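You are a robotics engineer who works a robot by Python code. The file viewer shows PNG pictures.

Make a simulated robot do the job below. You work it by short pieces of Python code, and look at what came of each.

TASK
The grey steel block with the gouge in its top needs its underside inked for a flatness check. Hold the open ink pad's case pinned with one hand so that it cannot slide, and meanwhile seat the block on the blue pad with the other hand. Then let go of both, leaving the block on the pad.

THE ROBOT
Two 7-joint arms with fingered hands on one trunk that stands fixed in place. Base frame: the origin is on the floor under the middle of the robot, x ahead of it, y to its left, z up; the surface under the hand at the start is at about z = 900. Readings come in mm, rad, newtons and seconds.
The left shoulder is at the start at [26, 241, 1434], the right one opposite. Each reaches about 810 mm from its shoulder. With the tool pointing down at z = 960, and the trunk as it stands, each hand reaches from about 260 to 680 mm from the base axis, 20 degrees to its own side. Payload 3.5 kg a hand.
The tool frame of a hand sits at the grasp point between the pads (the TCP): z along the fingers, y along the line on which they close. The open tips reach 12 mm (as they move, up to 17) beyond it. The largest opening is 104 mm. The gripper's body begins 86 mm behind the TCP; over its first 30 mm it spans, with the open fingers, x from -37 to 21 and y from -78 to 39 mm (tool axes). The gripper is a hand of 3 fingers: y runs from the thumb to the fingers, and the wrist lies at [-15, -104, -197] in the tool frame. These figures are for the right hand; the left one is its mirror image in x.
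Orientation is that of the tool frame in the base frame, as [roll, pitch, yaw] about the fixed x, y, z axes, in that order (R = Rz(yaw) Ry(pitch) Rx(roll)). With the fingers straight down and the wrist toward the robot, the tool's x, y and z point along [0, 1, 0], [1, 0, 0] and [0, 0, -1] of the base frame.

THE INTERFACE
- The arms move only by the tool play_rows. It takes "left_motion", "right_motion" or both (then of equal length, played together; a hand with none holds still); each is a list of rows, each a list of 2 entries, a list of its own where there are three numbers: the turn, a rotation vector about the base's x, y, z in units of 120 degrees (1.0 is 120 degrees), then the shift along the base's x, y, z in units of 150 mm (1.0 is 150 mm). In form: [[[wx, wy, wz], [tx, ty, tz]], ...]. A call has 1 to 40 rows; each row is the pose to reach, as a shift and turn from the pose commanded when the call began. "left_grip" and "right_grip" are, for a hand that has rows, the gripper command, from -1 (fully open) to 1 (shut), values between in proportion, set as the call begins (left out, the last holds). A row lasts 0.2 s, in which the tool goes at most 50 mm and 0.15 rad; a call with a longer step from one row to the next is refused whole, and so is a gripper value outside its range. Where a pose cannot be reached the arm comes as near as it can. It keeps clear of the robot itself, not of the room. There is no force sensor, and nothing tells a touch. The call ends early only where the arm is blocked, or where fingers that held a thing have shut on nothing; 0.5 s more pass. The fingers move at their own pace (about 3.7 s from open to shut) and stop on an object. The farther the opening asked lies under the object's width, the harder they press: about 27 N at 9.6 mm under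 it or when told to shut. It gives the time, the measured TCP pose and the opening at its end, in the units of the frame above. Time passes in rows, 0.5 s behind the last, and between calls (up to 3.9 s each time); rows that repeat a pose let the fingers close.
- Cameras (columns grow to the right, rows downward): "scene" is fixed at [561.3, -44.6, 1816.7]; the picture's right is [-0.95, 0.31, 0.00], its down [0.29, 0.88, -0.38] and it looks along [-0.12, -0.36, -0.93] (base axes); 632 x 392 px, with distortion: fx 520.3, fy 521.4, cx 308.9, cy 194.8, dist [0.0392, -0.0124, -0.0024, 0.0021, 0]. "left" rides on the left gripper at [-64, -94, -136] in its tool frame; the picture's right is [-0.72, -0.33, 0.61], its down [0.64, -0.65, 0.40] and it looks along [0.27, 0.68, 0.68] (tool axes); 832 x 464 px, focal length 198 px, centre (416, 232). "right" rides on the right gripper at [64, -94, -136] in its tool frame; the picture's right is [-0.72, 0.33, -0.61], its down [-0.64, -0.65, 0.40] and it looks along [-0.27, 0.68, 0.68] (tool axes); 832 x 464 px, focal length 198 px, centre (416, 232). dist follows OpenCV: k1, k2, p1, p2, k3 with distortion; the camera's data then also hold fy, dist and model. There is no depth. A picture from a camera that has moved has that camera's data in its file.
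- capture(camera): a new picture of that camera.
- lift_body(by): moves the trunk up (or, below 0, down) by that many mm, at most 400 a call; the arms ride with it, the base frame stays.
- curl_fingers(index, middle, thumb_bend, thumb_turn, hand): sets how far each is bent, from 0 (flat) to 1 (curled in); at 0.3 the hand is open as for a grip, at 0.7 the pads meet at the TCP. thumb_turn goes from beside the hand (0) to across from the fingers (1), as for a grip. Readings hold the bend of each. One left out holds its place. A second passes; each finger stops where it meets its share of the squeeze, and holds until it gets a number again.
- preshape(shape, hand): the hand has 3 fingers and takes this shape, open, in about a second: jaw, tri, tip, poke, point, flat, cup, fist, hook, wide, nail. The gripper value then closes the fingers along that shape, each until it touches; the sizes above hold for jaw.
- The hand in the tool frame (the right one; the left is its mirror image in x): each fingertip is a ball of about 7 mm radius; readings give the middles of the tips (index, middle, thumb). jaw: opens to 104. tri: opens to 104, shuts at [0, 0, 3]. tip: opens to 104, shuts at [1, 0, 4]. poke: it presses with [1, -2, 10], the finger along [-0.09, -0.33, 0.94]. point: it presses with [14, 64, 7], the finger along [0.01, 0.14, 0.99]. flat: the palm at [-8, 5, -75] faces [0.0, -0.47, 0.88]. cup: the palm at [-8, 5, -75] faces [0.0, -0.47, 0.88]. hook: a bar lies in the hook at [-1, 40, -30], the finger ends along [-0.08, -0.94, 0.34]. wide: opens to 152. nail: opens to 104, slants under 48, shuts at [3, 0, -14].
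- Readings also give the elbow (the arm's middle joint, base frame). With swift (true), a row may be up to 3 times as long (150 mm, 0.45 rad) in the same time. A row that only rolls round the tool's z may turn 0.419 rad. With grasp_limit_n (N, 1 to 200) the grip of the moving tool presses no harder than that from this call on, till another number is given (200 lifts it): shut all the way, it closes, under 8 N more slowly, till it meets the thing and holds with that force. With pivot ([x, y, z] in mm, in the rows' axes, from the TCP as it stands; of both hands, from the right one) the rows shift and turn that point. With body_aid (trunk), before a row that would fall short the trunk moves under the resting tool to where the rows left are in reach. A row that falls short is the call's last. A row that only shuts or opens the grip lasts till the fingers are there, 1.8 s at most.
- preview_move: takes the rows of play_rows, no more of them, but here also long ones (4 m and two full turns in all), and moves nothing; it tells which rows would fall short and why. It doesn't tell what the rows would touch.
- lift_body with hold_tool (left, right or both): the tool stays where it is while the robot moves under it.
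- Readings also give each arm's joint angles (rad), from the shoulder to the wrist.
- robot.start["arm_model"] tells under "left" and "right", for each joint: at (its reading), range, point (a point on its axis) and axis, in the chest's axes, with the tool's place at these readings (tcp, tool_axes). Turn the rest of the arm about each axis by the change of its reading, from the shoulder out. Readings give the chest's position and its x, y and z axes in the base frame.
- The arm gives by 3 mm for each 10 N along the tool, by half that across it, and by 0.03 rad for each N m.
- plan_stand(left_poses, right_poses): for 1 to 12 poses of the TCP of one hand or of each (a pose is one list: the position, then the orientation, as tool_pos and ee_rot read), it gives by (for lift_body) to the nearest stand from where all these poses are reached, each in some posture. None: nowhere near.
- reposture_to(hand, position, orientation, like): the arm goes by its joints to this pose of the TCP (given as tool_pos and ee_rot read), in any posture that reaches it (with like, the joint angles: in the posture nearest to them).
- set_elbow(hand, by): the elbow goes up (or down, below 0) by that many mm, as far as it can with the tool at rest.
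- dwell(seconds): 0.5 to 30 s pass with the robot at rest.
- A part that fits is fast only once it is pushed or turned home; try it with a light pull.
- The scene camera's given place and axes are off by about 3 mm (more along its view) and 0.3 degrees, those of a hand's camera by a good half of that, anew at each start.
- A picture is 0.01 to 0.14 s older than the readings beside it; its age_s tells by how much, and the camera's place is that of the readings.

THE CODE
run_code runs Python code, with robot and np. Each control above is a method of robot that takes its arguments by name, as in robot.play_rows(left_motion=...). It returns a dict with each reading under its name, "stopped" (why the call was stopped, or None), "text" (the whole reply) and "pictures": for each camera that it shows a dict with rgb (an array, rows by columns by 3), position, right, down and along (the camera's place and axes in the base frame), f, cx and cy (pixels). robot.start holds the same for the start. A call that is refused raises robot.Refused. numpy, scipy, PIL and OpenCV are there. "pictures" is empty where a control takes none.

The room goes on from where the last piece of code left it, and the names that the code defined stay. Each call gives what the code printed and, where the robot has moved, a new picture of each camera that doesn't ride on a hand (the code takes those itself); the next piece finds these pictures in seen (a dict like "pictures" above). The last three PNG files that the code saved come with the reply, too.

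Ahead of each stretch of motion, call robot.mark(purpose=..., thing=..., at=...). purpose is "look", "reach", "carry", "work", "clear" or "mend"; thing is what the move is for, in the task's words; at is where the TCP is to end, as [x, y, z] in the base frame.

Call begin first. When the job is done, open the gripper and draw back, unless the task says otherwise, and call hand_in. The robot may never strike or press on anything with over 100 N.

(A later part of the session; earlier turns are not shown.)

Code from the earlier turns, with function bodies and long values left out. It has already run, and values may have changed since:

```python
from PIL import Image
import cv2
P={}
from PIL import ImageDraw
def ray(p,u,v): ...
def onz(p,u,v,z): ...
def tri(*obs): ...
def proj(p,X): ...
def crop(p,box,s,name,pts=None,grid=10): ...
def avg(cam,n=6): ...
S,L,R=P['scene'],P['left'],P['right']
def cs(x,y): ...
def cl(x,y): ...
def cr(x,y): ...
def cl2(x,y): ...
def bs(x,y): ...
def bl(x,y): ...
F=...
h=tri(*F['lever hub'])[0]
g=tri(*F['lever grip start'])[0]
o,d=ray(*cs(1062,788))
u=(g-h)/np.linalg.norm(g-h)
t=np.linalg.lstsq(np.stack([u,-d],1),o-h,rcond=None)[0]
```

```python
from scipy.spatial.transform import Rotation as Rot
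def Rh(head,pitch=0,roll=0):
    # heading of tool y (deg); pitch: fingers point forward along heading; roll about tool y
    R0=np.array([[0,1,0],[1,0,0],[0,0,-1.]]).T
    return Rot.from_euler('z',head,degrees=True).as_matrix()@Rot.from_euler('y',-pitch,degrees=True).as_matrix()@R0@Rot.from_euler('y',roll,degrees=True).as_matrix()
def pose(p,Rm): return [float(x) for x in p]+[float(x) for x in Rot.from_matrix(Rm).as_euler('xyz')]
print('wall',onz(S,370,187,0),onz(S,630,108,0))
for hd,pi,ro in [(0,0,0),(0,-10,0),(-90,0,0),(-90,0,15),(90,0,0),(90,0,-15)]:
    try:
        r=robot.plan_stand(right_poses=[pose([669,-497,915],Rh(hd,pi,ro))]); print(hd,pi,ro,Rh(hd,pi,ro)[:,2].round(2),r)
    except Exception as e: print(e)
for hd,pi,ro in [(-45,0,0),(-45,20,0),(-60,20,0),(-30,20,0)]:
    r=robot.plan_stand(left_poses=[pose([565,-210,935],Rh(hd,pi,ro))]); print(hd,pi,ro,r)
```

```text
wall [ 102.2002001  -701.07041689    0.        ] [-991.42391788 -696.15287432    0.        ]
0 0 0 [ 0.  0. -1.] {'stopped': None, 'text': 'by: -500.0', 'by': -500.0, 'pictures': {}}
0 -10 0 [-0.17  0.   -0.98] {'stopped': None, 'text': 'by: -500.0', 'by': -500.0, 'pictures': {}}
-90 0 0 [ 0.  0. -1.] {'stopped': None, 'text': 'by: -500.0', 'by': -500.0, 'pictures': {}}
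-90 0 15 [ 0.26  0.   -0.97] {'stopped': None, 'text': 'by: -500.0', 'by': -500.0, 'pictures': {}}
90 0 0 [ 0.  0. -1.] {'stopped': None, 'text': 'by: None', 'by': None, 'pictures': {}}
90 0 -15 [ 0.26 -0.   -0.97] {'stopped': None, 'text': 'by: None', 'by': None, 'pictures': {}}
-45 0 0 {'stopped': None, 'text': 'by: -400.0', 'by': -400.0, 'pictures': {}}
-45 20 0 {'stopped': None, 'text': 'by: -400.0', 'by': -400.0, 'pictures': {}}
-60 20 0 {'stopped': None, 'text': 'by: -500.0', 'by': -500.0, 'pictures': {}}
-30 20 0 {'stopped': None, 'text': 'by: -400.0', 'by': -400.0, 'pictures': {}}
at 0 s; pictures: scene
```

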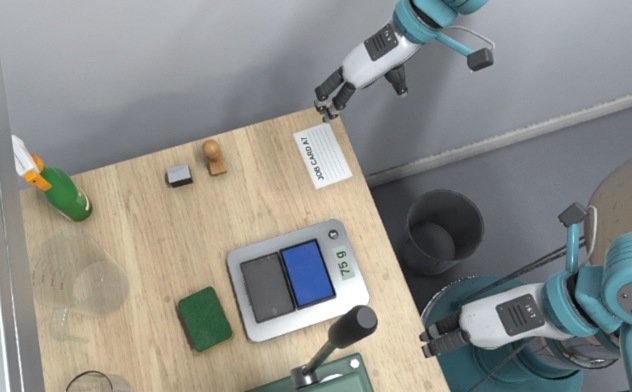

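```python
import time
AM=robot.start['arm_model']
C0=np.array(robot.start['chest position']);CA0=np.array(robot.start['chest axes']).T
def fk(side,q,C=C0,CA=CA0):
    m=AM[side];Rm=np.eye(3);t=np.zeros(3);pts=[];Rs=[]
    for i in range(7):
        p=np.array(m['point'][i]);a=np.array(m['axis'][i]);a=a/np.linalg.norm(a)
        pts.append(Rm@p+t)
        Ri=Rot.from_rotvec(a*(q[i]-m['at'][i])).as_matrix()
        t=Rm@(p-Ri@p)+t;Rm=Rm@Ri;Rs.append(CA@Rm)
    tcp=Rm@np.array(m['tcp'])+t;T=Rm@np.array(m['tool_axes']).T
    return C+CA@tcp,CA@T,np.array([C+CA@p for p in pts])
for s in ['left','right']:
    print(fk(s,robot.start[s+'_joint angles']))
t0=time.time()
for hd,pi,ro in [(0,10,0),(0,20,0),(0,30,0),(0,45,0),(-90,0,30),(-90,0,45),(-90,20,20),(-90,20,30),(-90,30,30),(-90,20,0)]:
    r=robot.plan_stand(right_poses=[pose([669,-497,915],Rh(hd,pi,ro))]); print('R',hd,pi,ro,r['by'])
for tgt in [(550,-205,935),(465,-190,948)]:
  for hd,pi,ro in [(-40,0,0),(-40,20,0),(-40,35,0),(-40,50,0)]:
    r=robot.plan_stand(left_poses=[pose(tgt,Rh(hd,pi,ro))]); print('L',tgt,hd,pi,ro,r['by'])
print(time.time()-t0)
```

```text
(array([ 340.46724201,  -63.05416382, 1140.05664445]), array([[-2.54516342e-04,  1.00005600e+00, -1.59424953e-04],
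       [ 9.99999511e-01,  2.54675150e-04,  1.00016569e-03],
       [ 1.00020625e-03, -1.59169515e-04, -1.00005549e+00]]), array([[  25.5327    ,  173.196     , 1433.28      ],
       [  25.5461    ,  240.196     , 1433.28      ],
       [  70.79742902,  229.7884996 , 1355.63672137],
       [ 185.91708358,  180.06523488, 1183.3457406 ],
       [ 213.57704226,   98.24407043, 1219.57916919],
       [ 236.03058645,  -48.19889114, 1337.29034985],
       [ 269.1274149 ,  -48.13999765, 1293.44864019]]))
(array([ 359.38571172, -404.47195424, 1155.25311446]), array([[ 1.62406369e-03,  1.00005618e+00, -5.50386381e-04],
       [ 9.99998553e-01, -1.62535212e-03,  5.92137716e-04],
       [ 5.91232275e-04, -5.51373391e-04, -1.00005729e+00]]), array([[  25.4633    , -173.804     , 1433.28      ],
       [  25.4499    , -240.804     , 1433.28      ],
       [  20.19732501, -329.80388999, 1448.86642515],
       [  33.79146051, -541.00510249, 1473.74513861],
       [ 114.85055524, -518.56098713, 1432.61945298],
       [ 255.03295954, -419.55963455, 1352.61260417],
       [ 288.10656678, -419.57640274, 1308.65460424]]))
R 0 10 0 -500.0
R 0 20 0 -400.0
R 0 30 0 -400.0
R 0 45 0 -400.0
R -90 0 30 -400.0
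R -90 0 45 -300.0
R -90 20 20 -400.0
R -90 20 30 -400.0
R -90 30 30 -400.0
R -90 20 0 -500.0
L (550, -205, 935) -40 0 0 -400.0
L (550, -205, 935) -40 20 0 -400.0
L (550, -205, 935) -40 35 0 -300.0
L (550, -205, 935) -40 50 0 -300.0
L (465, -190, 948) -40 0 0 -300.0
L (465, -190, 948) -40 20 0 -200.0
L (465, -190, 948) -40 35 0 -200.0
L (465, -190, 948) -40 50 0 -200.0
2.0346908569335938
at 0 s; pictures: scene
```

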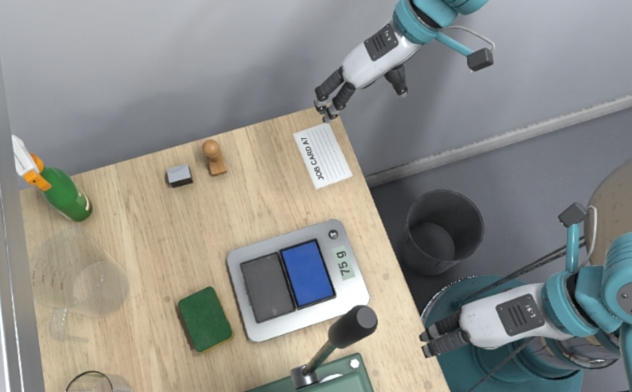

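```python
from scipy.optimize import least_squares
WR={'right':np.array([-15,-104,-197.]),'left':np.array([15,-104,-197.])}
def by_for(w,pi):
    Rm=Rh(0,pi); p=np.array(w)-Rm@WR['right']
    return robot.plan_stand(right_poses=[pose(p,Rm)])['by']
res={}
for z in [1250,1150,1050,950,850,750,650]:
    cache={}
    def f(x):
        if x not in cache:
            b=by_for([x,-241,z],20); cache[x]=-9999 if b is None else b
        return cache[x]
    for lev in [0,-100,-200,-300,-400,-500]:
        lo,hi=256,1024
        if f(lo)<lev: continue
        while hi-lo>3:
            m=(lo+hi)//2
            if f(m)>=lev: lo=m
            else: hi=m
        if f(lo)==lev: res.setdefault(lev,[]).append((lo,z))
for k,v in res.items():
    print(k,v)
    v=np.array(v,float)
    if len(v)>=2:
        s=least_squares(lambda c:np.hypot(v[:,0]-c[0],v[:,1]-c[1])-578,[50,1400+k]); print('  ',s.x.round(),s.fun.round())
```

```text
0 [(460, 1250), (400, 1150), (298, 1050)]
   [ -58. 1504.] [-1.  1. -1.]
-100 [(499, 1250), (472, 1150), (412, 1050), (310, 950)]
   [ -57. 1393.] [-4.  4.  3. -3.]
-200 [(529, 1250), (520, 1150), (493, 1050), (436, 950), (334, 850)]
   [ -43. 1280.] [-5.  0.  6.  4. -6.]
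-300 [(613, 1250), (559, 1150), (553, 1050), (523, 950), (466, 850), (367, 750)]
   [   9. 1211.] [ 27. -24. -10.  -1.   5.   6.]
-400 [(634, 1250), (589, 1150), (598, 1050), (592, 950), (565, 850), (508, 750), (409, 650)]
   [  39. 1099.] [ 36. -26. -17.  -5.   4.   7.   4.]
-500 [(679, 1150), (712, 1050), (727, 950), (721, 850), (700, 750), (655, 650)]
   [148. 925.] [-1. -0.  2. -0.  1. -1.]
at 0 s; pictures: scene
```

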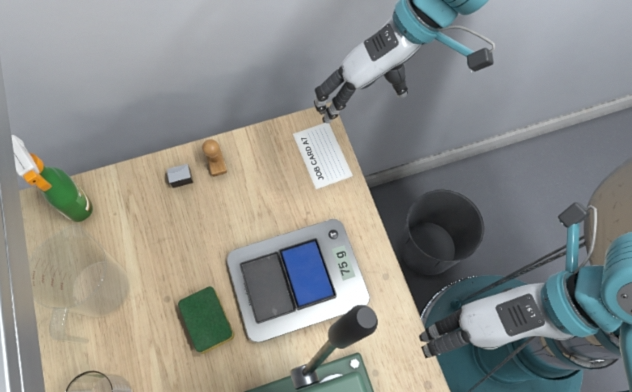

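```python
for k,v in res.items():
    v=np.array(v,float)
    if k in(-300,-400): v=v[1:]
    s=least_squares(lambda c:np.hypot(v[:,0]-c[0],v[:,1]-c[1])-(471 if k>-500 else c[2]),[50,1400+k,550]); print(k,s.x.round(),s.fun.round())
S['name']='scene';L['name']='left';R['name']='right'
def corr(p,c):
    q=dict(p);A=np.stack([p['right'],p['down'],p['along']],1)
    q['position']=p['position']+A@c[:3];A=A@Rot.from_rotvec(np.radians(c[3:])).as_matrix()
    q['right'],q['down'],q['along']=A.T
    q['cx']=p['cx']-.5;q['cy']=p['cy']-.5
    return q
names=['scene','left','right']
def bundle(F,known=[],sig=.5):
    ks=list(F);X0=np.concatenate([np.zeros(18)]+[tri(*F[k])[0] for k in ks])
    sg=np.array([3,3,5,.3,.3,.3]+[1.7,1.7,2.5,.17,.17,.17]*2)
    def fun(x):
        out=[x[:18]/sg];ch={}
        def cam(p):
            if id(p) not in ch:
                j=names.index(p['name']);ch[id(p)]=corr(p,x[6*j:6*j+6])
            return ch[id(p)]
        for i,k in enumerate(ks):
            for p,u,v in F[k]: out.append((proj(cam(p),x[18+3*i:21+3*i])[0]-[u,v])/sig)
        for (p,u,v),X,s in known: out.append((proj(cam(p),X)[0]-[u,v])/s)
        return np.concatenate(out)
    s=least_squares(fun,X0,loss='soft_l1',f_scale=2)
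    return {n:s.x[6*j:6*j+6] for j,n in enumerate(names)},{k:s.x[18+3*i:21+3*i] for i,k in enumerate(ks)},np.sqrt(np.mean(s.fun[18:]**2))
CC,X,e=bundle(F);print({k:v.round(2) for k,v in CC.items()},e)
for k in X: print(k,X[k].round(1))
def tips(r,s):
    Rm=Rot.from_euler('xyz',r[s+'_ee_rot']).as_matrix();return np.array(r[s+'_tool_pos'])+np.array(r[s+'_fingertips'])@Rm.T
crop(corr(S,CC['scene']),(300,0,520,140),6,'a.png',pts=np.vstack([tips(robot.start,'right'),R['position']]))
crop(L,(220,250,460,464),5,'b.png',grid=20)
crop(R,(0,0,320,170),5,'c.png',grid=20)
```

```text
0 [  26. 1435.  550.] [ 1. -1.  0.]
-100 [  36. 1333.  550.] [-1.  2. -1. -0.]
-200 [  58. 1231.  550.] [ 1. -2.  1.  0. -0.]
-300 [  88. 1130.  550.] [ 0.  1. -0. -1.  1.]
-400 [ 130. 1031.  550.] [ 3. -2. -2.  0.  0.  1.]
-500 [169. 924. 558.] [ 0. -0.  1. -1.  1. -0.]
{'scene': array([ 0.47,  0.33, -1.47, -0.39, -0.13, -0.07]), 'left': array([ 0.44, -0.17, -0.33, -0.04,  0.16, -0.07]), 'right': array([-0.13, -0.31,  0.21, -0.  ,  0.01,  0.1 ])} 0.4976380260655305
case near right [ 466.5 -294.5  935.7]
case near left [ 466.5 -188.1  935. ]
case far right [ 534.4 -293.5  937.4]
case far left [ 535.  -188.7  935.4]
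blue near right [ 470.5 -291.1  933.8]
blue far right [ 531.2 -290.5  934.9]
blue far left [ 532.  -191.8  933.7]
lid far right [ 607.8 -294.6  927.5]
lid far left [ 607.3 -187.4  927.4]
lid spot [ 573.6 -197.5  923.2]
lid spot2 [ 557.  -290.2  922.5]
T [ 434.  -296.   921.7]
disp1 [ 422.3 -271.2  920.4]
disp2 [ 422.7 -212.4  919.7]
disp3 [ 445.1 -211.4  920.6]
disp4 [ 444.8 -270.5  922.2]
blk top far left [ 691.7 -482.6  928.6]
blk top near left [ 651.2 -482.   928.4]
blk top near right [ 650.6 -509.8  928.8]
blk top far right [ 690.4 -512.8  926.2]
blk bot near left [ 652.  -481.3  903.6]
blk bot far left [ 691.4 -483.   902.3]
stamp ball [ 599.7 -510.9  962.6]
stamp near left top [ 584.2 -479.8  919.4]
stamp far left top [ 613.1 -479.8  917.6]
lever hub [ 555.9  -77.8 1136.3]
lever grip start [ 520.5  -90.2 1279. ]
bolt [474.6 -76.8 934.8]
head corner [ 496.   -54.9 1157.4]
card1 [ 438.9 -520.6  905.6]
card2 [ 432.2 -396.   904.1]
card3 [ 358.8 -400.1  903.1]
at 0 s; pictures: a.png, b.png, c.png
```

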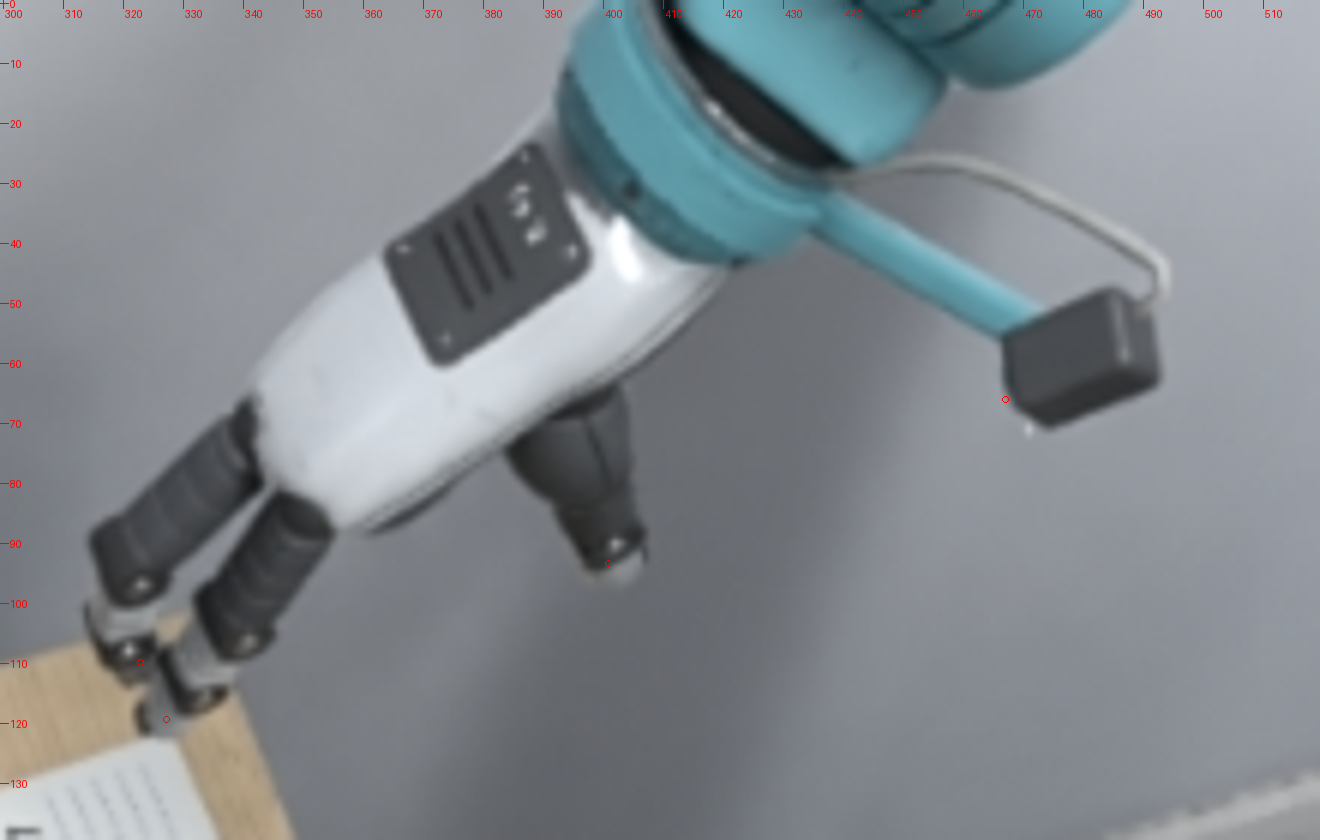

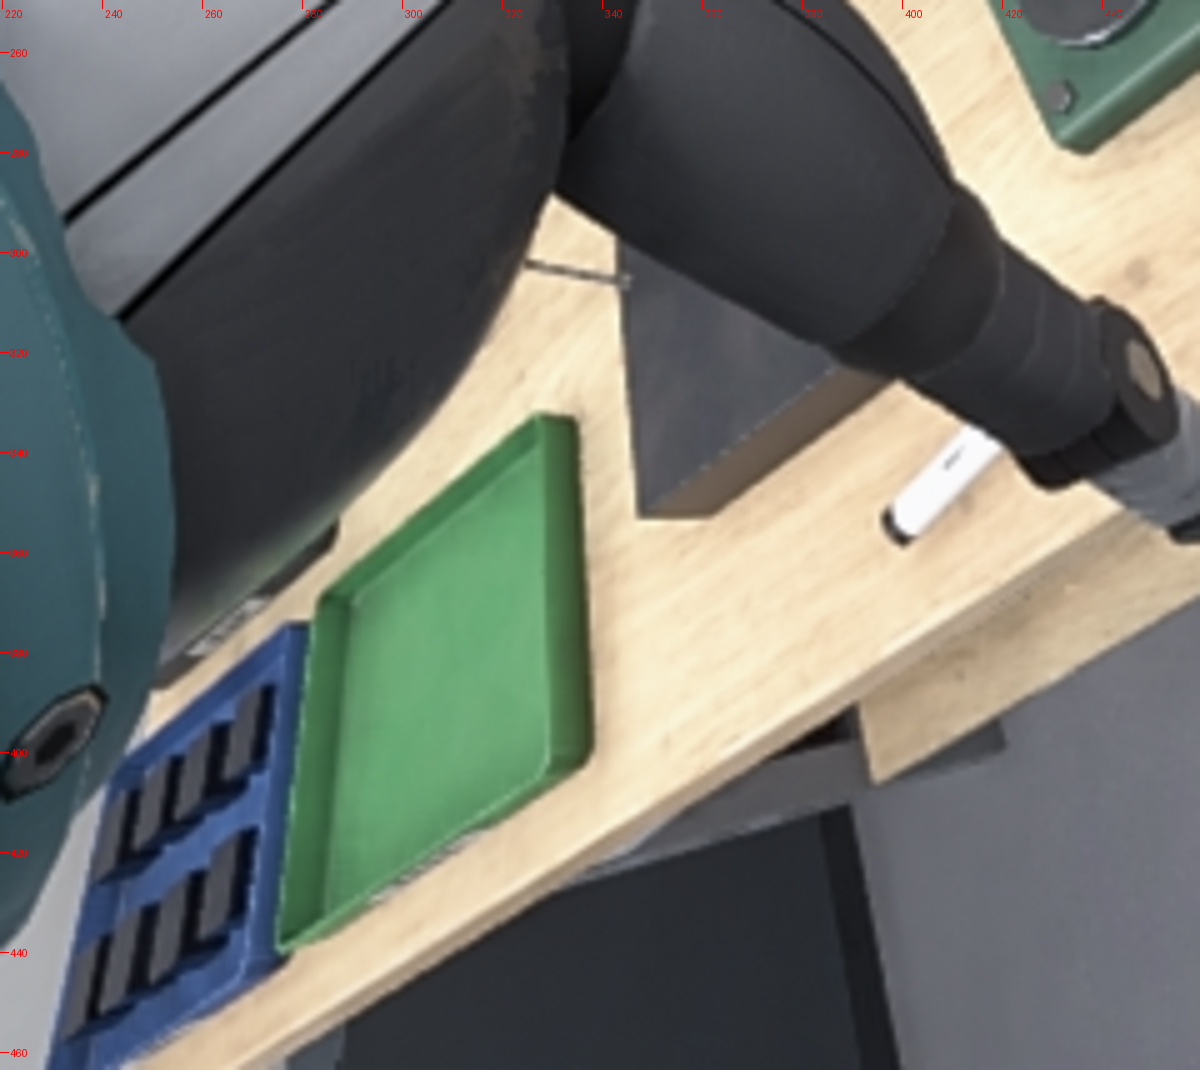

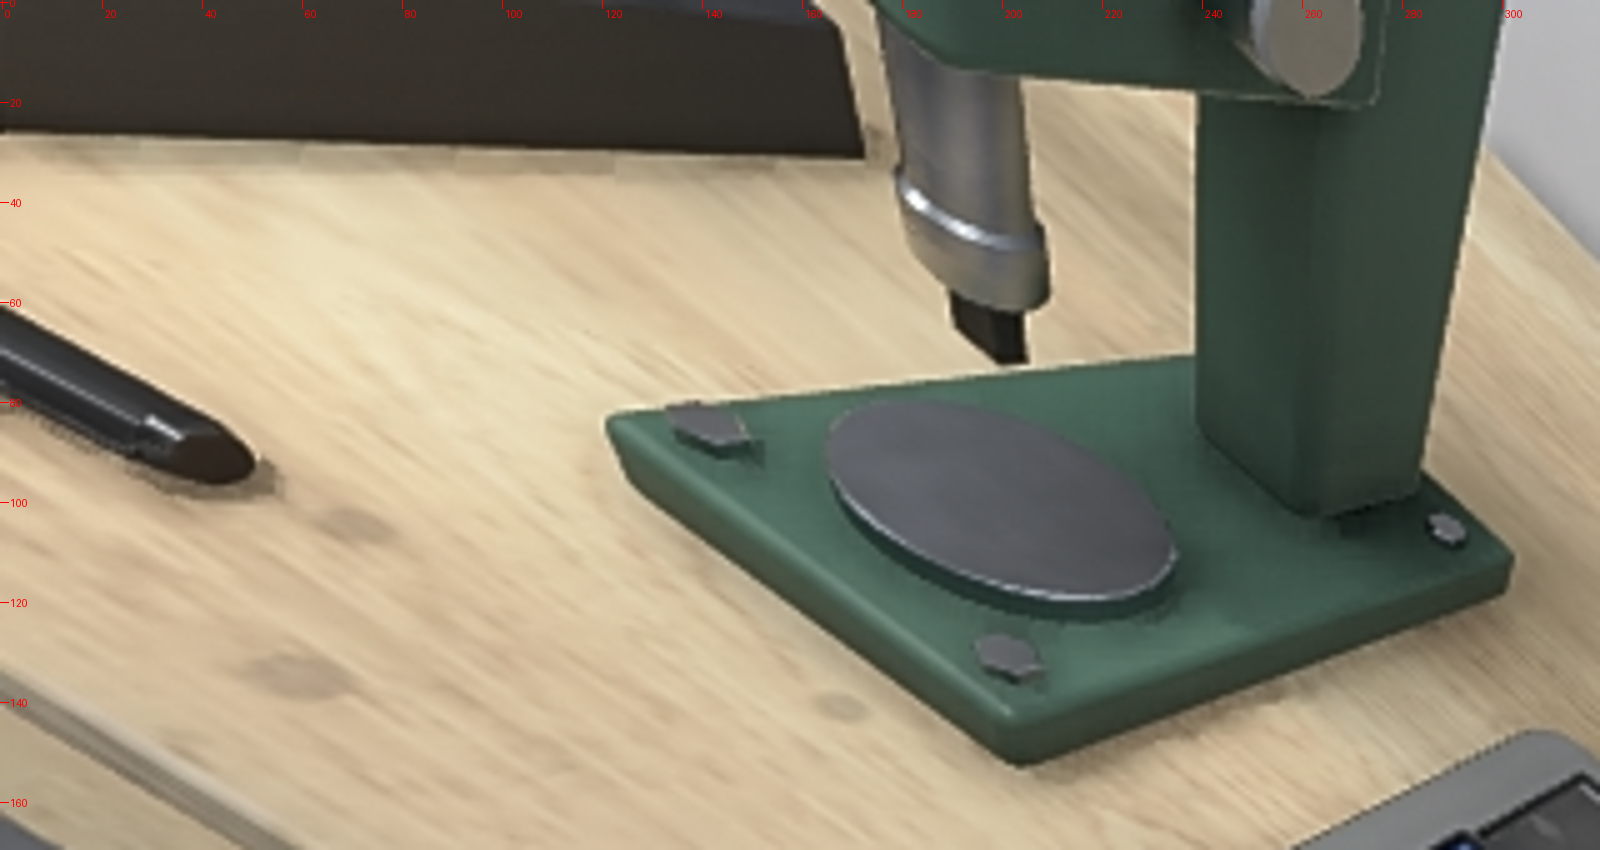

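```python
Sc,Lc,Rc=[corr(P[n],CC[n]) for n in names]
def height(p,uvb,uvt,z=903):
    b=onz(p,*uvb,z);o,d=ray(p,*uvt);t=(b[:2]-o[:2])@d[:2]/(d[:2]@d[:2]);return b.round(),(o+t*d).round()
print('plate',height(Lc,(220+712/5,250+518/5),(220+640/5,250+518/5)),height(Rc,(865/5,158/5),(838/5,25/5)),onz(Rc,0,26,903))
print('scriber',onz(Lc,220+625/5,250+282/5,950))
print('press base',[onz(Rc,u/5,v/5,930).round() for u,v in [(607,418),(1015,722),(1512,555)]])
print('anvil',tri((Rc,1000/5,498/5),(Lc,170+1075/4,968/4)))
print('ram tip',tri((Rc,1010/5,358/5),(Lc,170+1014/4,930/4)))
print('head low corner',tri((Rc,960/5,68/5),(Lc,170+943/4,828/4)))
o,d=ray(Rc,1375/5,103/5);print('head low far',o+d*(-57-o[1])/d[1])
print('hub',tri((Rc,1310/5,25/5),(Sc,215+590/7,205+1145/7)))
print('sponge',[onz(Sc,u/3,v/3,933).round() for u,v in [(535,905),(635,858),(700,1005),(595,1058)]])
print('green tray',height(Lc,(220+593/5,250+755/5),(220+550/5,250+775/5)))
print('bottle',onz(Sc,80,208,903),'jug',onz(Sc,100,288,903))
```

```text
plate (array([427., 288., 903.]), array([427., 287., 945.])) (array([626., 140., 903.]), array([626., 140., 946.])) [437.10325739 140.75696917 903.        ]
scriber [540.41842669 276.54226543 950.        ]
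press base [array([460.,  20., 930.]), array([460., -94., 930.]), array([680., -93., 930.])]
anvil (array([511.8, -35.8, 943.9]), [1.3, 1.3])
ram tip (array([526.1, -28.8, 983.6]), [1.5, 1.5])
head low corner (array([ 500.7,  -56.7, 1082.3]), [0.0, 0.0])
head low far [ 617.32416307  -57.         1083.05224534]
hub (array([ 561. ,  -84.5, 1119.1]), [0.4, 0.4])
sponge [array([ 723., -261.,  933.]), array([ 663., -269.,  933.]), array([ 649., -179.,  933.]), array([ 710., -170.,  933.])]
green tray (array([366., 389., 903.]), array([362., 389., 925.]))
bottle [ 863.57206388 -495.29806648  903.        ] jug [ 853.78202385 -334.74512044  903.        ]
at 0 s; pictures: none, as the robot has not moved
```

```python
def chain(pts,step=8):
    out=[]
    for a,b in zip(pts[:-1],pts[1:]):
        a=np.array(a,float);b=np.array(b,float);n=max(2,int(np.linalg.norm(a[:3]-b[:3])/step)+1)
        out+=list(np.linspace(a,b,n))
    return np.array(out)
from functools import lru_cache
@lru_cache(None)
def handm(side,w):
    h=w/2+7
    parts=[chain([(-15,-104,-197,48),(-15,-71,-153,34),(-15,-60,-138,32),(-8,-30,-112,28),(-3,20,-85,24)]),
     chain([(11,28,-80,11),(10,30+h*.42,-42,10),(8,16+h*.8,-17,9),(6,h,4,7)]),
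     chain([(-16,28,-80,11),(-14,30+h*.42,-42,10),(-13,16+h*.8,-17,9),(-11,h,4,7)]),
     chain([(0,-18,-90,20),(0,-20-h*.25,-60,17),(0,-15-h*.6,-22,10),(0,-h,3,7)]),
     chain([(5,-70,-145,7),(60,-97,-142,7),(67,-102,-144,19),(72,-118,-160,6),(30,-110,-175,6)])]
    m=np.vstack(parts)
    if side=='left': m[:,0]*=-1
    return m
def place(side,p,Rm,w):
    m=handm(side,w);return np.c_[np.array(p)+m[:,:3]@Rm.T,m[:,3]]
def dss(A,B): return (np.linalg.norm(A[:,None,:3]-B[None,:,:3],axis=2)-A[:,None,3]-B[None,:,3]).min()
def dbox(A,lo,hi): return (np.linalg.norm(np.maximum(np.maximum(np.array(lo)-A[:,:3],A[:,:3]-np.array(hi)),0),axis=1)-A[:,3]).min()
lever=np.vstack([chain([(561,-72,1119,21),(556,-78,1136,7),(520,-90,1279,7),(518,-90,1288,14),(495,-96,1371,14)]),chain([(520,-35,985,15),(520,-35,1080,15)])])
def dpress(A): return min(dss(A,lever),dbox(A,(492,-60,1078),(622,-10,1162)),dbox(A,(610,-60,900),(675,-10,1175)),dbox(A,(458,-96,900),(682,22,940)))
stamp=chain([(599.7,-511,962.6,16.5),(599,-511,925,9)])
def dstamp(A): return min(dss(A,stamp),dbox(A,(584,-545,900),(614,-479,920)))
import itertools
out=[]
for rh in [0,15,30,45]:
  Rr=place('right',(500,-255,947),Rh(rh,0,15),50)
  for lh,lp,lr,ly in itertools.product([-20,-35,-50,-65],[0,10,20,30],[0,-10,-20],[-210,-225]):
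    A=place('left',(575,ly,933),Rh(lh,lp,lr),0)
    out.append((round(min(dss(A,Rr),dpress(A))),round(dss(A,Rr)),round(dpress(A)),rh,lh,lp,lr,ly))
out.sort(reverse=True)
for o in out[:25]: print(o)
print([o for o in out if o[5]==0 and o[6]==0][:3]);print([o for o in out if o[5]==10][:5]);print([o for o in out if o[5]==20][:5])
for ro in [0,10,15,20,25]: print(ro,dstamp(place('right',(672,-497,917),Rh(-92,0,ro),56)))
print('head0',dstamp(place('right',(672,-497,917),Rh(0,0,0),56)))
```

```text
(35, 35, 42, 0, -20, 30, -10, -210)
(27, 27, 56, 0, -20, 20, 0, -210)
(27, 27, 42, 15, -20, 30, -10, -210)
(27, 27, 28, 0, -20, 30, -20, -225)
(26, 26, 68, 0, -20, 30, 0, -210)
(26, 26, 26, 0, -35, 30, 0, -210)
(24, 38, 24, 0, -20, 30, -20, -210)
(24, 34, 24, 0, -20, 20, -10, -210)
(24, 33, 24, 15, -20, 30, -20, -210)
(24, 27, 24, 30, -20, 30, -20, -210)
(24, 27, 24, 15, -20, 20, -10, -210)
(23, 23, 50, 0, -20, 30, -10, -225)
(23, 23, 23, 15, -35, 0, 0, -210)
(23, 23, 23, 0, -35, 0, 0, -210)
(22, 22, 35, 0, -20, 20, -10, -225)
(22, 22, 24, 45, -20, 30, -20, -210)
(21, 21, 29, 0, -20, 0, -10, -225)
(21, 21, 29, 0, -35, 10, 0, -225)
(20, 20, 56, 15, -20, 20, 0, -210)
(20, 20, 42, 30, -20, 30, -10, -210)
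(20, 20, 28, 15, -20, 30, -20, -225)
(19, 29, 19, 0, -20, 0, -10, -210)
(19, 26, 19, 15, -20, 0, -10, -210)
(19, 19, 24, 30, -20, 20, -10, -210)
(19, 19, 19, 30, -20, 0, -10, -210)
[(23, 23, 23, 15, -35, 0, 0, -210), (23, 23, 23, 0, -35, 0, 0, -210), (17, 17, 50, 15, -20, 0, 0, -210)]
[(21, 21, 29, 0, -35, 10, 0, -225), (18, 18, 50, 15, -20, 10, 0, -210), (16, 26, 16, 15, -20, 10, -10, -210), (16, 19, 16, 30, -20, 10, -10, -210), (16, 19, 16, 0, -20, 10, -10, -210)]
[(27, 27, 56, 0, -20, 20, 0, -210), (24, 34, 24, 0, -20, 20, -10, -210), (24, 27, 24, 15, -20, 20, -10, -210), (22, 22, 35, 0, -20, 20, -10, -225), (20, 20, 56, 15, -20, 20, 0, -210)]
0 35.08643599780254
10 24.349198972383753
15 18.226787851883856
20 11.535617058847329
25 4.439943313672146
head0 12.54479547587951
at 0 s; pictures: none, as the robot has not moved
```

```python
from scipy.interpolate import PchipInterpolator
cur=robot.start
def meas(s,r=None):
    r=r or cur; return np.array(r[s+'_tool_pos'],float),Rot.from_euler('xyz',r[s+'_ee_rot']).as_matrix()
def path(s,wps,n,ease=True,start=None):
    p0,R0=start or meas(s)
    V=[np.zeros(6)]+[np.r_[Rot.from_matrix(Rm@R0.T).as_rotvec(),np.array(p,float)-p0] for p,Rm in wps]
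    V=np.array(V);d=np.diff(V,axis=0)
    l=np.r_[0,np.cumsum(np.maximum(np.linalg.norm(d[:,3:],axis=1),300*np.linalg.norm(d[:,:3],axis=1)))]
    f=PchipInterpolator(l/l[-1],V);t=np.arange(1,n+1)/n
    if ease: t=.35*t+.65*(1-np.cos(np.pi*t))/2
    W=f(t)
    rows=[[(w[:3]/np.radians(120)).tolist(),(w[3:]/150).tolist()] for w in W]
    poses=[(p0+w[3:],Rot.from_rotvec(w[:3]).as_matrix()@R0) for w in W]
    dd=np.diff(np.vstack([np.zeros(6),W]),axis=0)
    print(s,'max step',np.linalg.norm(dd[:,3:],axis=1).max().round(1),np.linalg.norm(dd[:,:3],axis=1).max().round(3))
    return rows,poses
def show(r):
    global cur
    cur=r
    print(r['text'])
def swivel(side,p,Rm,sh):
    w=np.array(p)+Rm@WR[side];sh=np.array(sh,float);D=np.linalg.norm(w-sh);u=(w-sh)/D
    a=(303**2-280**2+D*D)/(2*D);rad=np.sqrt(max(303**2-a*a,0))
    dn=np.array([0,0,-1.]);dn-=u*(dn@u);dn/=np.linalg.norm(dn);o=np.cross(u,dn)*(1 if side=='left' else -1)
    ax=Rm@np.array([0,.602,.799]);print(side,'wrist',w.round(),'D',round(D))
    for an in [0,30,60,90,120,150]:
        e=sh+u*a+rad*(dn*np.cos(np.radians(an))+o*np.sin(np.radians(an)))
        print('  ',an,e.round(),round(np.degrees(np.arccos((w-e)@ax/280))))
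RL=Rh(-25,25,-5);RG=Rh(-92,0,15)
L1=((485,-185,1045),RL);R1=((535,-465,1040),Rh(-45,0,15))
swivel('left',*L1,(26,241,1434));swivel('left',*L1,(108,241,1080));swivel('left',(577,-212,933),RL,(108,241,1080))
swivel('right',*R1,(26,-241,1434));swivel('right',*R1,(108,-241,1080));swivel('right',(671,-497,917),RG,(108,-241,1080));swivel('right',(500,-257,990),Rh(0,0,15),(108,-241,1080))
lr,lp=path('left',[((420,-150,1085),Rh(-15,15,-3)),L1],12);rr,rp=path('right',[R1],12)
print([(round(dpress(place('left',*a,104))),round(dss(place('left',*a,104),place('right',*b,104))),round(dstamp(place('right',*b,104)))) for a,b in zip(lp,rp)])
print(robot.preview_move(left_motion=lr,right_motion=rr)['text'])
```

```text
left wrist [ 338.  -81. 1178.] D 517
   0 [ 144.  120. 1182.] 31
   30 [ 198.  160. 1198.] 37
   60 [ 251.  177. 1241.] 41
   90 [ 287.  166. 1299.] 43
   120 [ 297.  129. 1358.] 42
   150 [ 279.   77. 1401.] 38
left wrist [ 338.  -81. 1178.] D 408
   0 [261.  26. 931.] 92
   30 [342.  92. 958.] 96
   60 [ 393.  151. 1032.] 92
   90 [ 402.  188. 1133.] 80
   120 [ 364.  192. 1234.] 63
   150 [ 292.  162. 1308.] 44
left wrist [ 430. -108. 1066.] D 476
   0 [275.  60. 904.] 65
   30 [338. 116. 927.] 68
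   60 [384. 157. 988.] 66
   90 [ 403.  170. 1072.] 59
   120 [ 388.  153. 1157.] 47
   150 [ 344.  110. 1218.] 34
right wrist [ 415. -438. 1226.] D 483
   0 [ 169. -313. 1177.] 61
   30 [ 141. -390. 1197.] 58
   60 [ 137. -455. 1251.] 52
   90 [ 158. -491. 1324.] 42
   120 [ 199. -487. 1398.] 30
   150 [ 249. -445. 1452.] 18
right wrist [ 415. -438. 1226.] D 393
   0 [ 342. -391.  960.] 123
   30 [ 275. -476.  987.] 114
   60 [ 208. -526. 1060.] 97
   90 [ 159. -529. 1160.] 76
   120 [ 141. -483. 1259.] 53
   150 [ 159. -401. 1332.] 32
right wrist [ 609. -391. 1103.] D 524
   0 [ 376. -321.  964.] 94
   30 [ 357. -382.  981.] 99
   60 [ 342. -427. 1028.] 96
   90 [ 334. -442. 1092.] 88
   120 [ 336. -425. 1156.] 75
   150 [ 348. -379. 1203.] 62
right wrist [ 396. -322. 1176.] D 314
   0 [ 344. -308.  902.] 131
   30 [ 301. -423.  933.] 113
   60 [ 250. -501. 1018.] 89
   90 [ 205. -523. 1135.] 64
   120 [ 178. -481. 1251.] 38
   150 [ 176. -387. 1337.] 16
left max step 24.0 0.072
right max step 24.8 0.094
[(76, 168, 246), (69, 164, 233), (63, 162, 215), (61, 162, 195), (64, 166, 172), (72, 173, 148), (79, 179, 125), (83, 173, 104), (84, 169, 86), (81, 167, 71), (77, 166, 60), (74, 165, 53)]
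every row is in reach
left fingertips at the last pose, as now bent (base frame): [[532.0, -213.0, 1068.0], [541.0, -199.0, 1066.0], [438.0, -163.0, 1019.0]]
right fingertips at the last pose, as now bent (base frame): [[581.0, -501.0, 1039.0], [570.0, -513.0, 1033.0], [494.0, -423.0, 1038.0]]
at 0 s; pictures: scene
```

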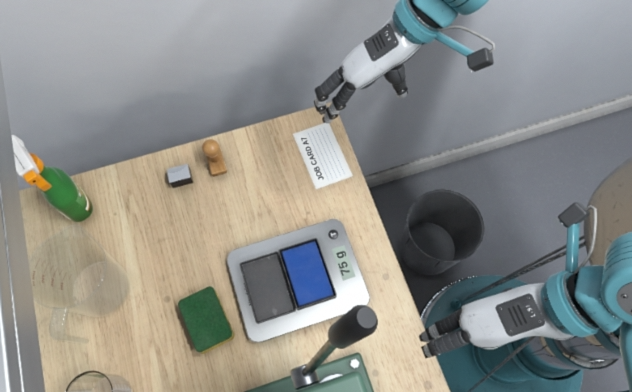

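```python
robot.mark(purpose='reach',thing='grey steel block (right hand), ink pad case (left hand)',at=[671,-497,917])
show(robot.play_rows(left_motion=lr,right_motion=rr,left_grip=1,right_grip=-0.1))
def snap(n=4):
    Q={}
    for c in names:
        Q[c]=avg(c,n);Q[c]['name']=c
    return Q
def full(p,name,s=2):
    im=Image.fromarray(p['rgb']); im.resize((im.width*s,im.height*s),Image.LANCZOS).save(name)
Q1=snap()
full(Q1['left'],'a.png');full(Q1['right'],'b.png');full(Q1['scene'],'c.png',3)
```

```text
t: 2.9
left_tool_pos: [484.7, -184.5, 1044.7]
left_ee_rot: [2.708, 0.079, 1.098]
left_gripper_width: 22.4
left_shape: jaw
left_bend: [0.63, 0.63, 0.59, 1.0]
left_fingertips: [[-6.2, 14.8, 4.7], [11.0, 16.3, 3.6], [0.3, -22.9, 3.5]]
left_joint angles: [0.876, -0.117, -1.531, 1.162, -0.18, -0.829, 1.414]
left_elbow: [249.9, 177.6, 1242.5]
right_tool_pos: [535.3, -464.1, 1039.5]
right_ee_rot: [-3.138, -0.261, 0.788]
right_gripper_width: 56.5
right_shape: jaw
right_bend: [0.48, 0.48, 0.49, 1.0]
right_fingertips: [[5.9, 34.8, 3.8], [-10.8, 36.7, 3.6], [-0.3, -36.8, 3.0]]
right_joint angles: [0.55, 0.941, -0.686, 1.384, 0.538, -0.929, 1.295]
right_elbow: [141.4, -474.8, 1281.5]
left joints allow a turn about the tool's z of: [1.571, -0.349]
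right joints allow a turn about the tool's z of: [1.396, -0.524]
trunk travel left (down, up): [-528.0, 226.0]
chest position: [5.4, -0.3, 1433.5]
chest axes: [[0.9999, 0.0, -0.016], [0.0, 1.0, 0.0], [0.016, 0.0, 0.9999]]
at 3 s; pictures: scene, a.png, b.png, c.png
```

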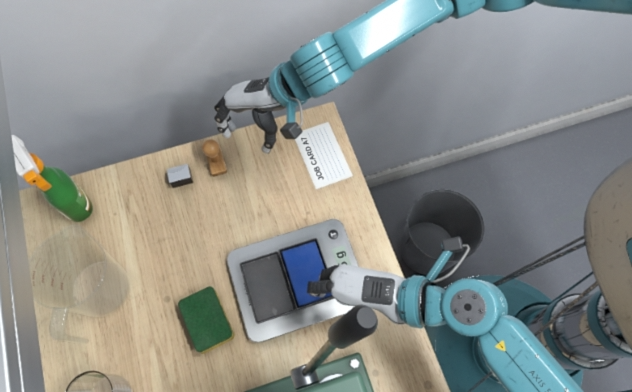

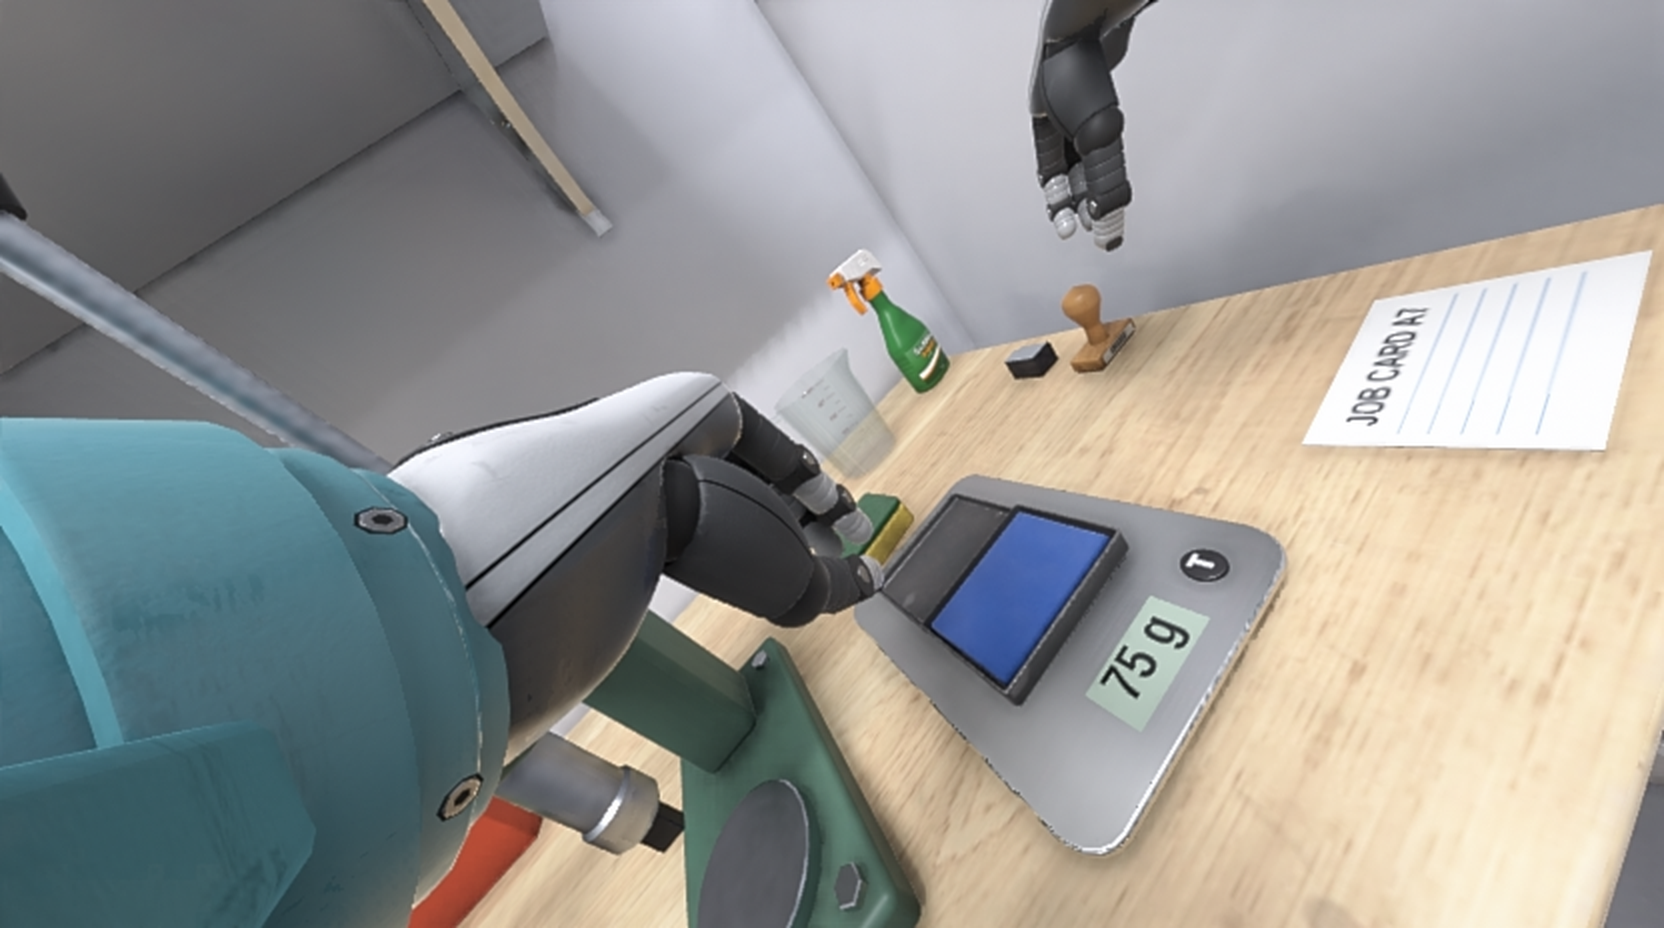

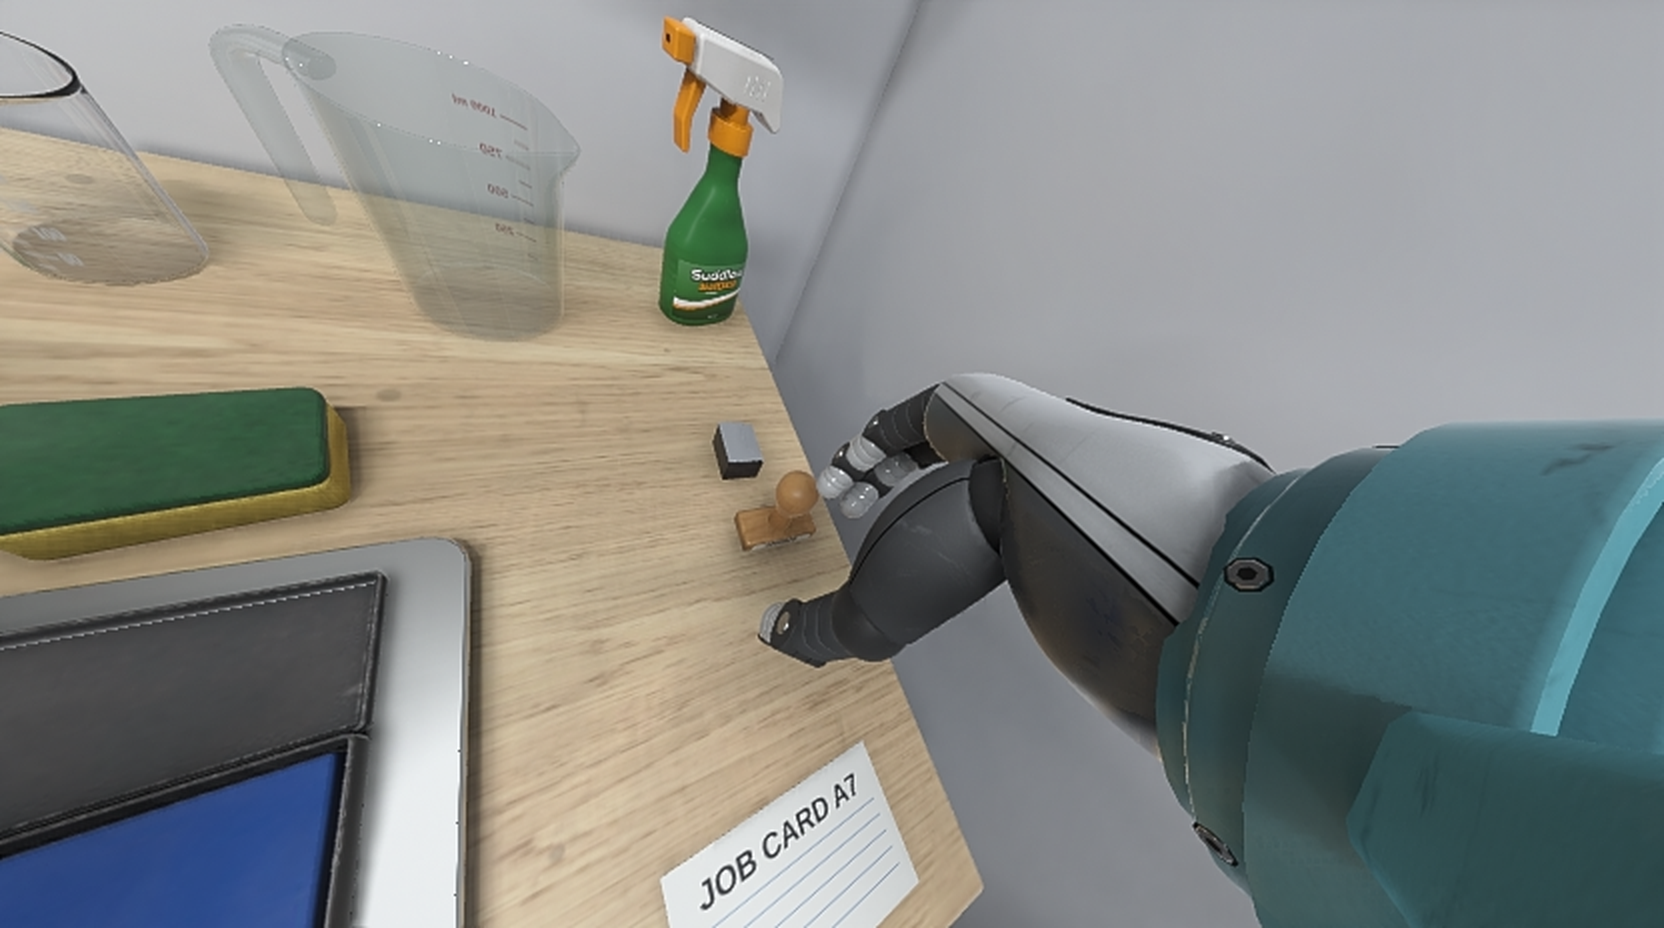

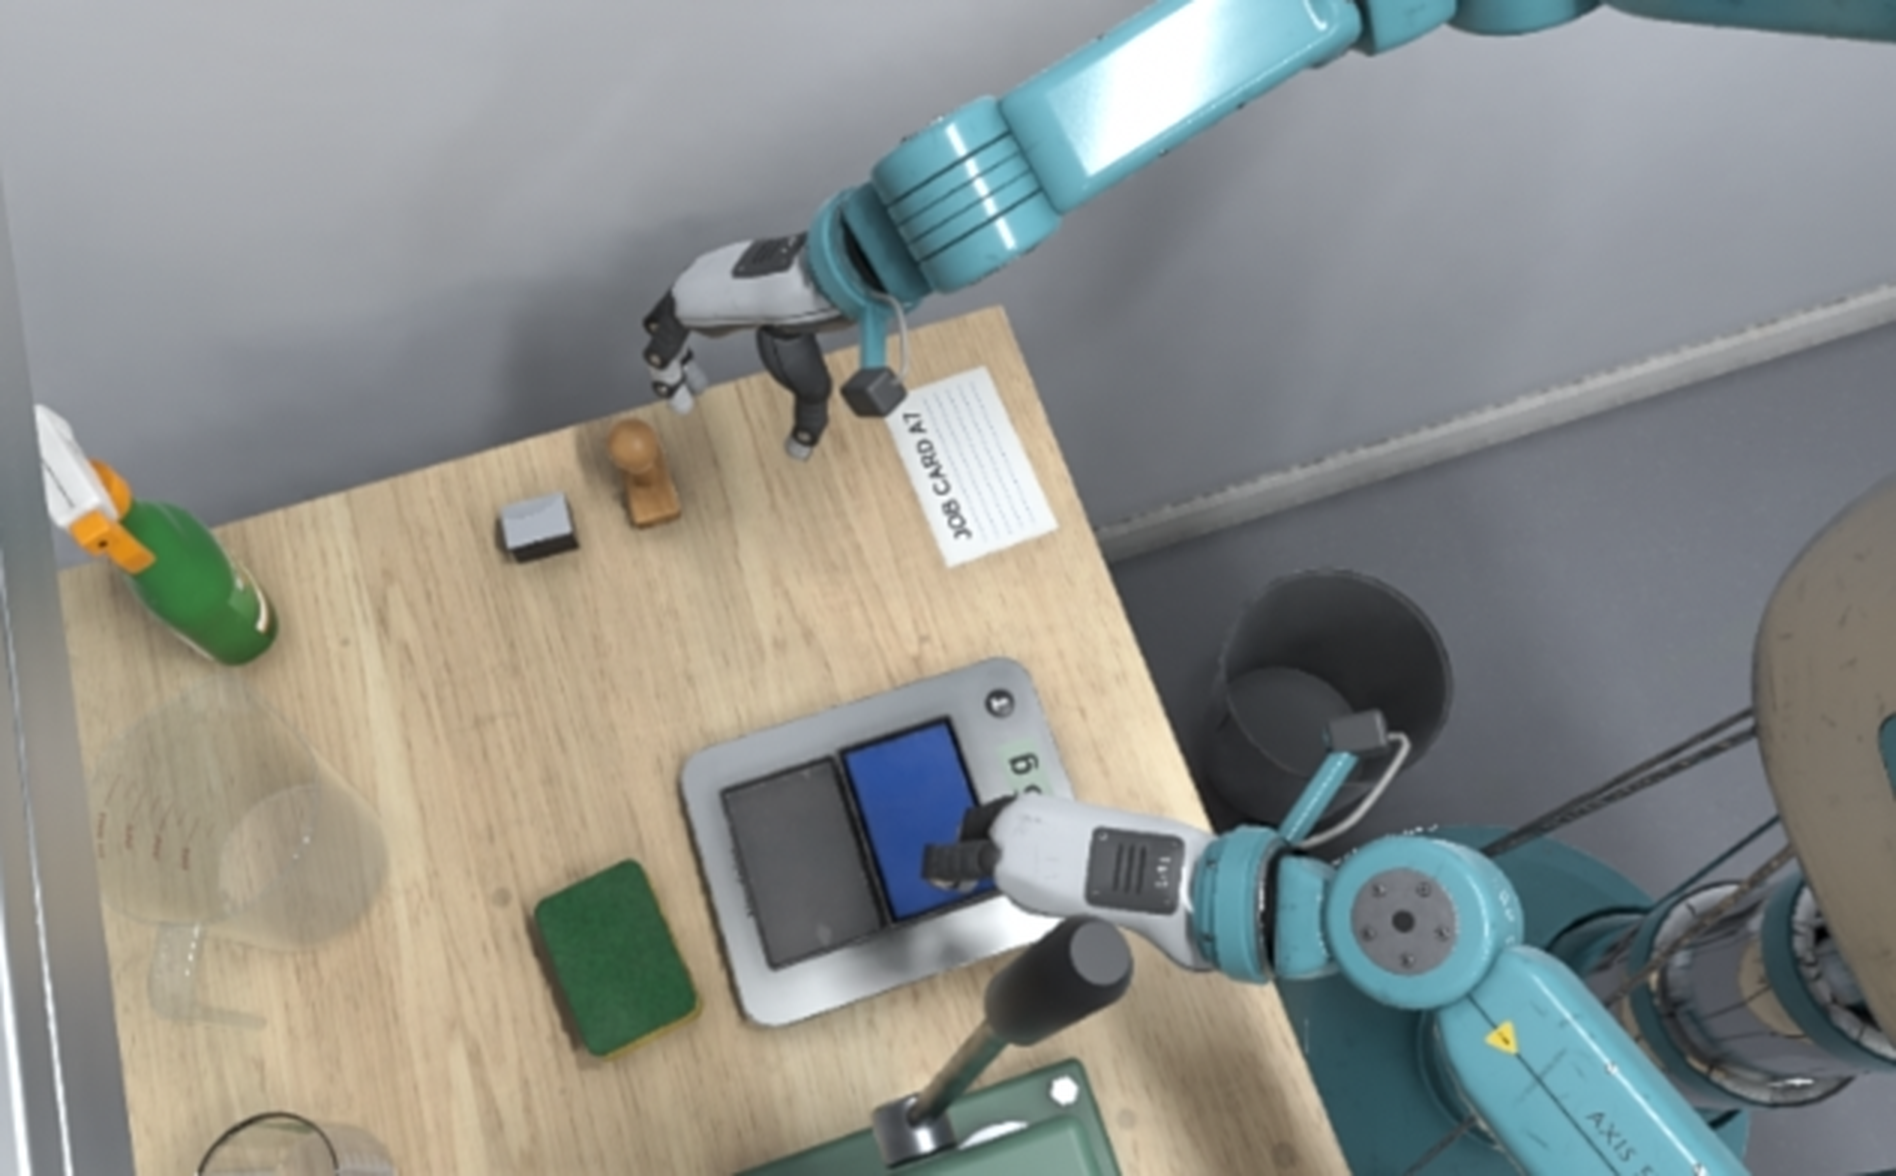

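```python
show(robot.lift_body(by=-320,hold_tool='both'))
Q2=snap()
crop(Q2['right'],(340,200,420,280),16,'a.png')
crop(Q2['left'],(420,225,650,385),7,'b.png')
crop(Q2['right'],(0,260,260,464),6,'c.png')
```

```text
t: 8.8
left_tool_pos: [485.8, -184.2, 1046.0]
left_ee_rot: [2.706, 0.079, 1.098]
left_gripper_width: 0.0
left_shape: jaw
left_bend: [0.71, 0.71, 0.69, 1.0]
left_fingertips: [[-7.3, 3.2, 3.4], [10.8, 2.0, 3.5], [-0.2, -7.2, 1.8]]
left_joint angles: [1.513, -0.182, -1.129, 1.787, 0.346, -1.634, 1.094]
left_elbow: [381.8, 161.4, 1046.9]
right_tool_pos: [534.6, -464.8, 1039.8]
right_ee_rot: [-3.14, -0.26, 0.782]
right_gripper_width: 56.5
right_shape: jaw
right_bend: [0.48, 0.48, 0.49, 1.0]
right_fingertips: [[5.9, 34.8, 3.8], [-10.8, 36.7, 3.6], [-0.3, -36.8, 3.0]]
right_joint angles: [1.176, 1.244, -0.412, 1.862, 0.991, -1.707, 1.168]
right_elbow: [202.8, -522.2, 1069.7]
trunk travel left (down, up): [-208.0, 546.0]
chest position: [77.5, 0.1, 1114.7]
chest axes: [[0.9772, 0.0, -0.2124], [0.0, 1.0, 0.0], [0.2124, 0.0, 0.9772]]
at 9 s; pictures: scene, a.png, b.png, c.png
```

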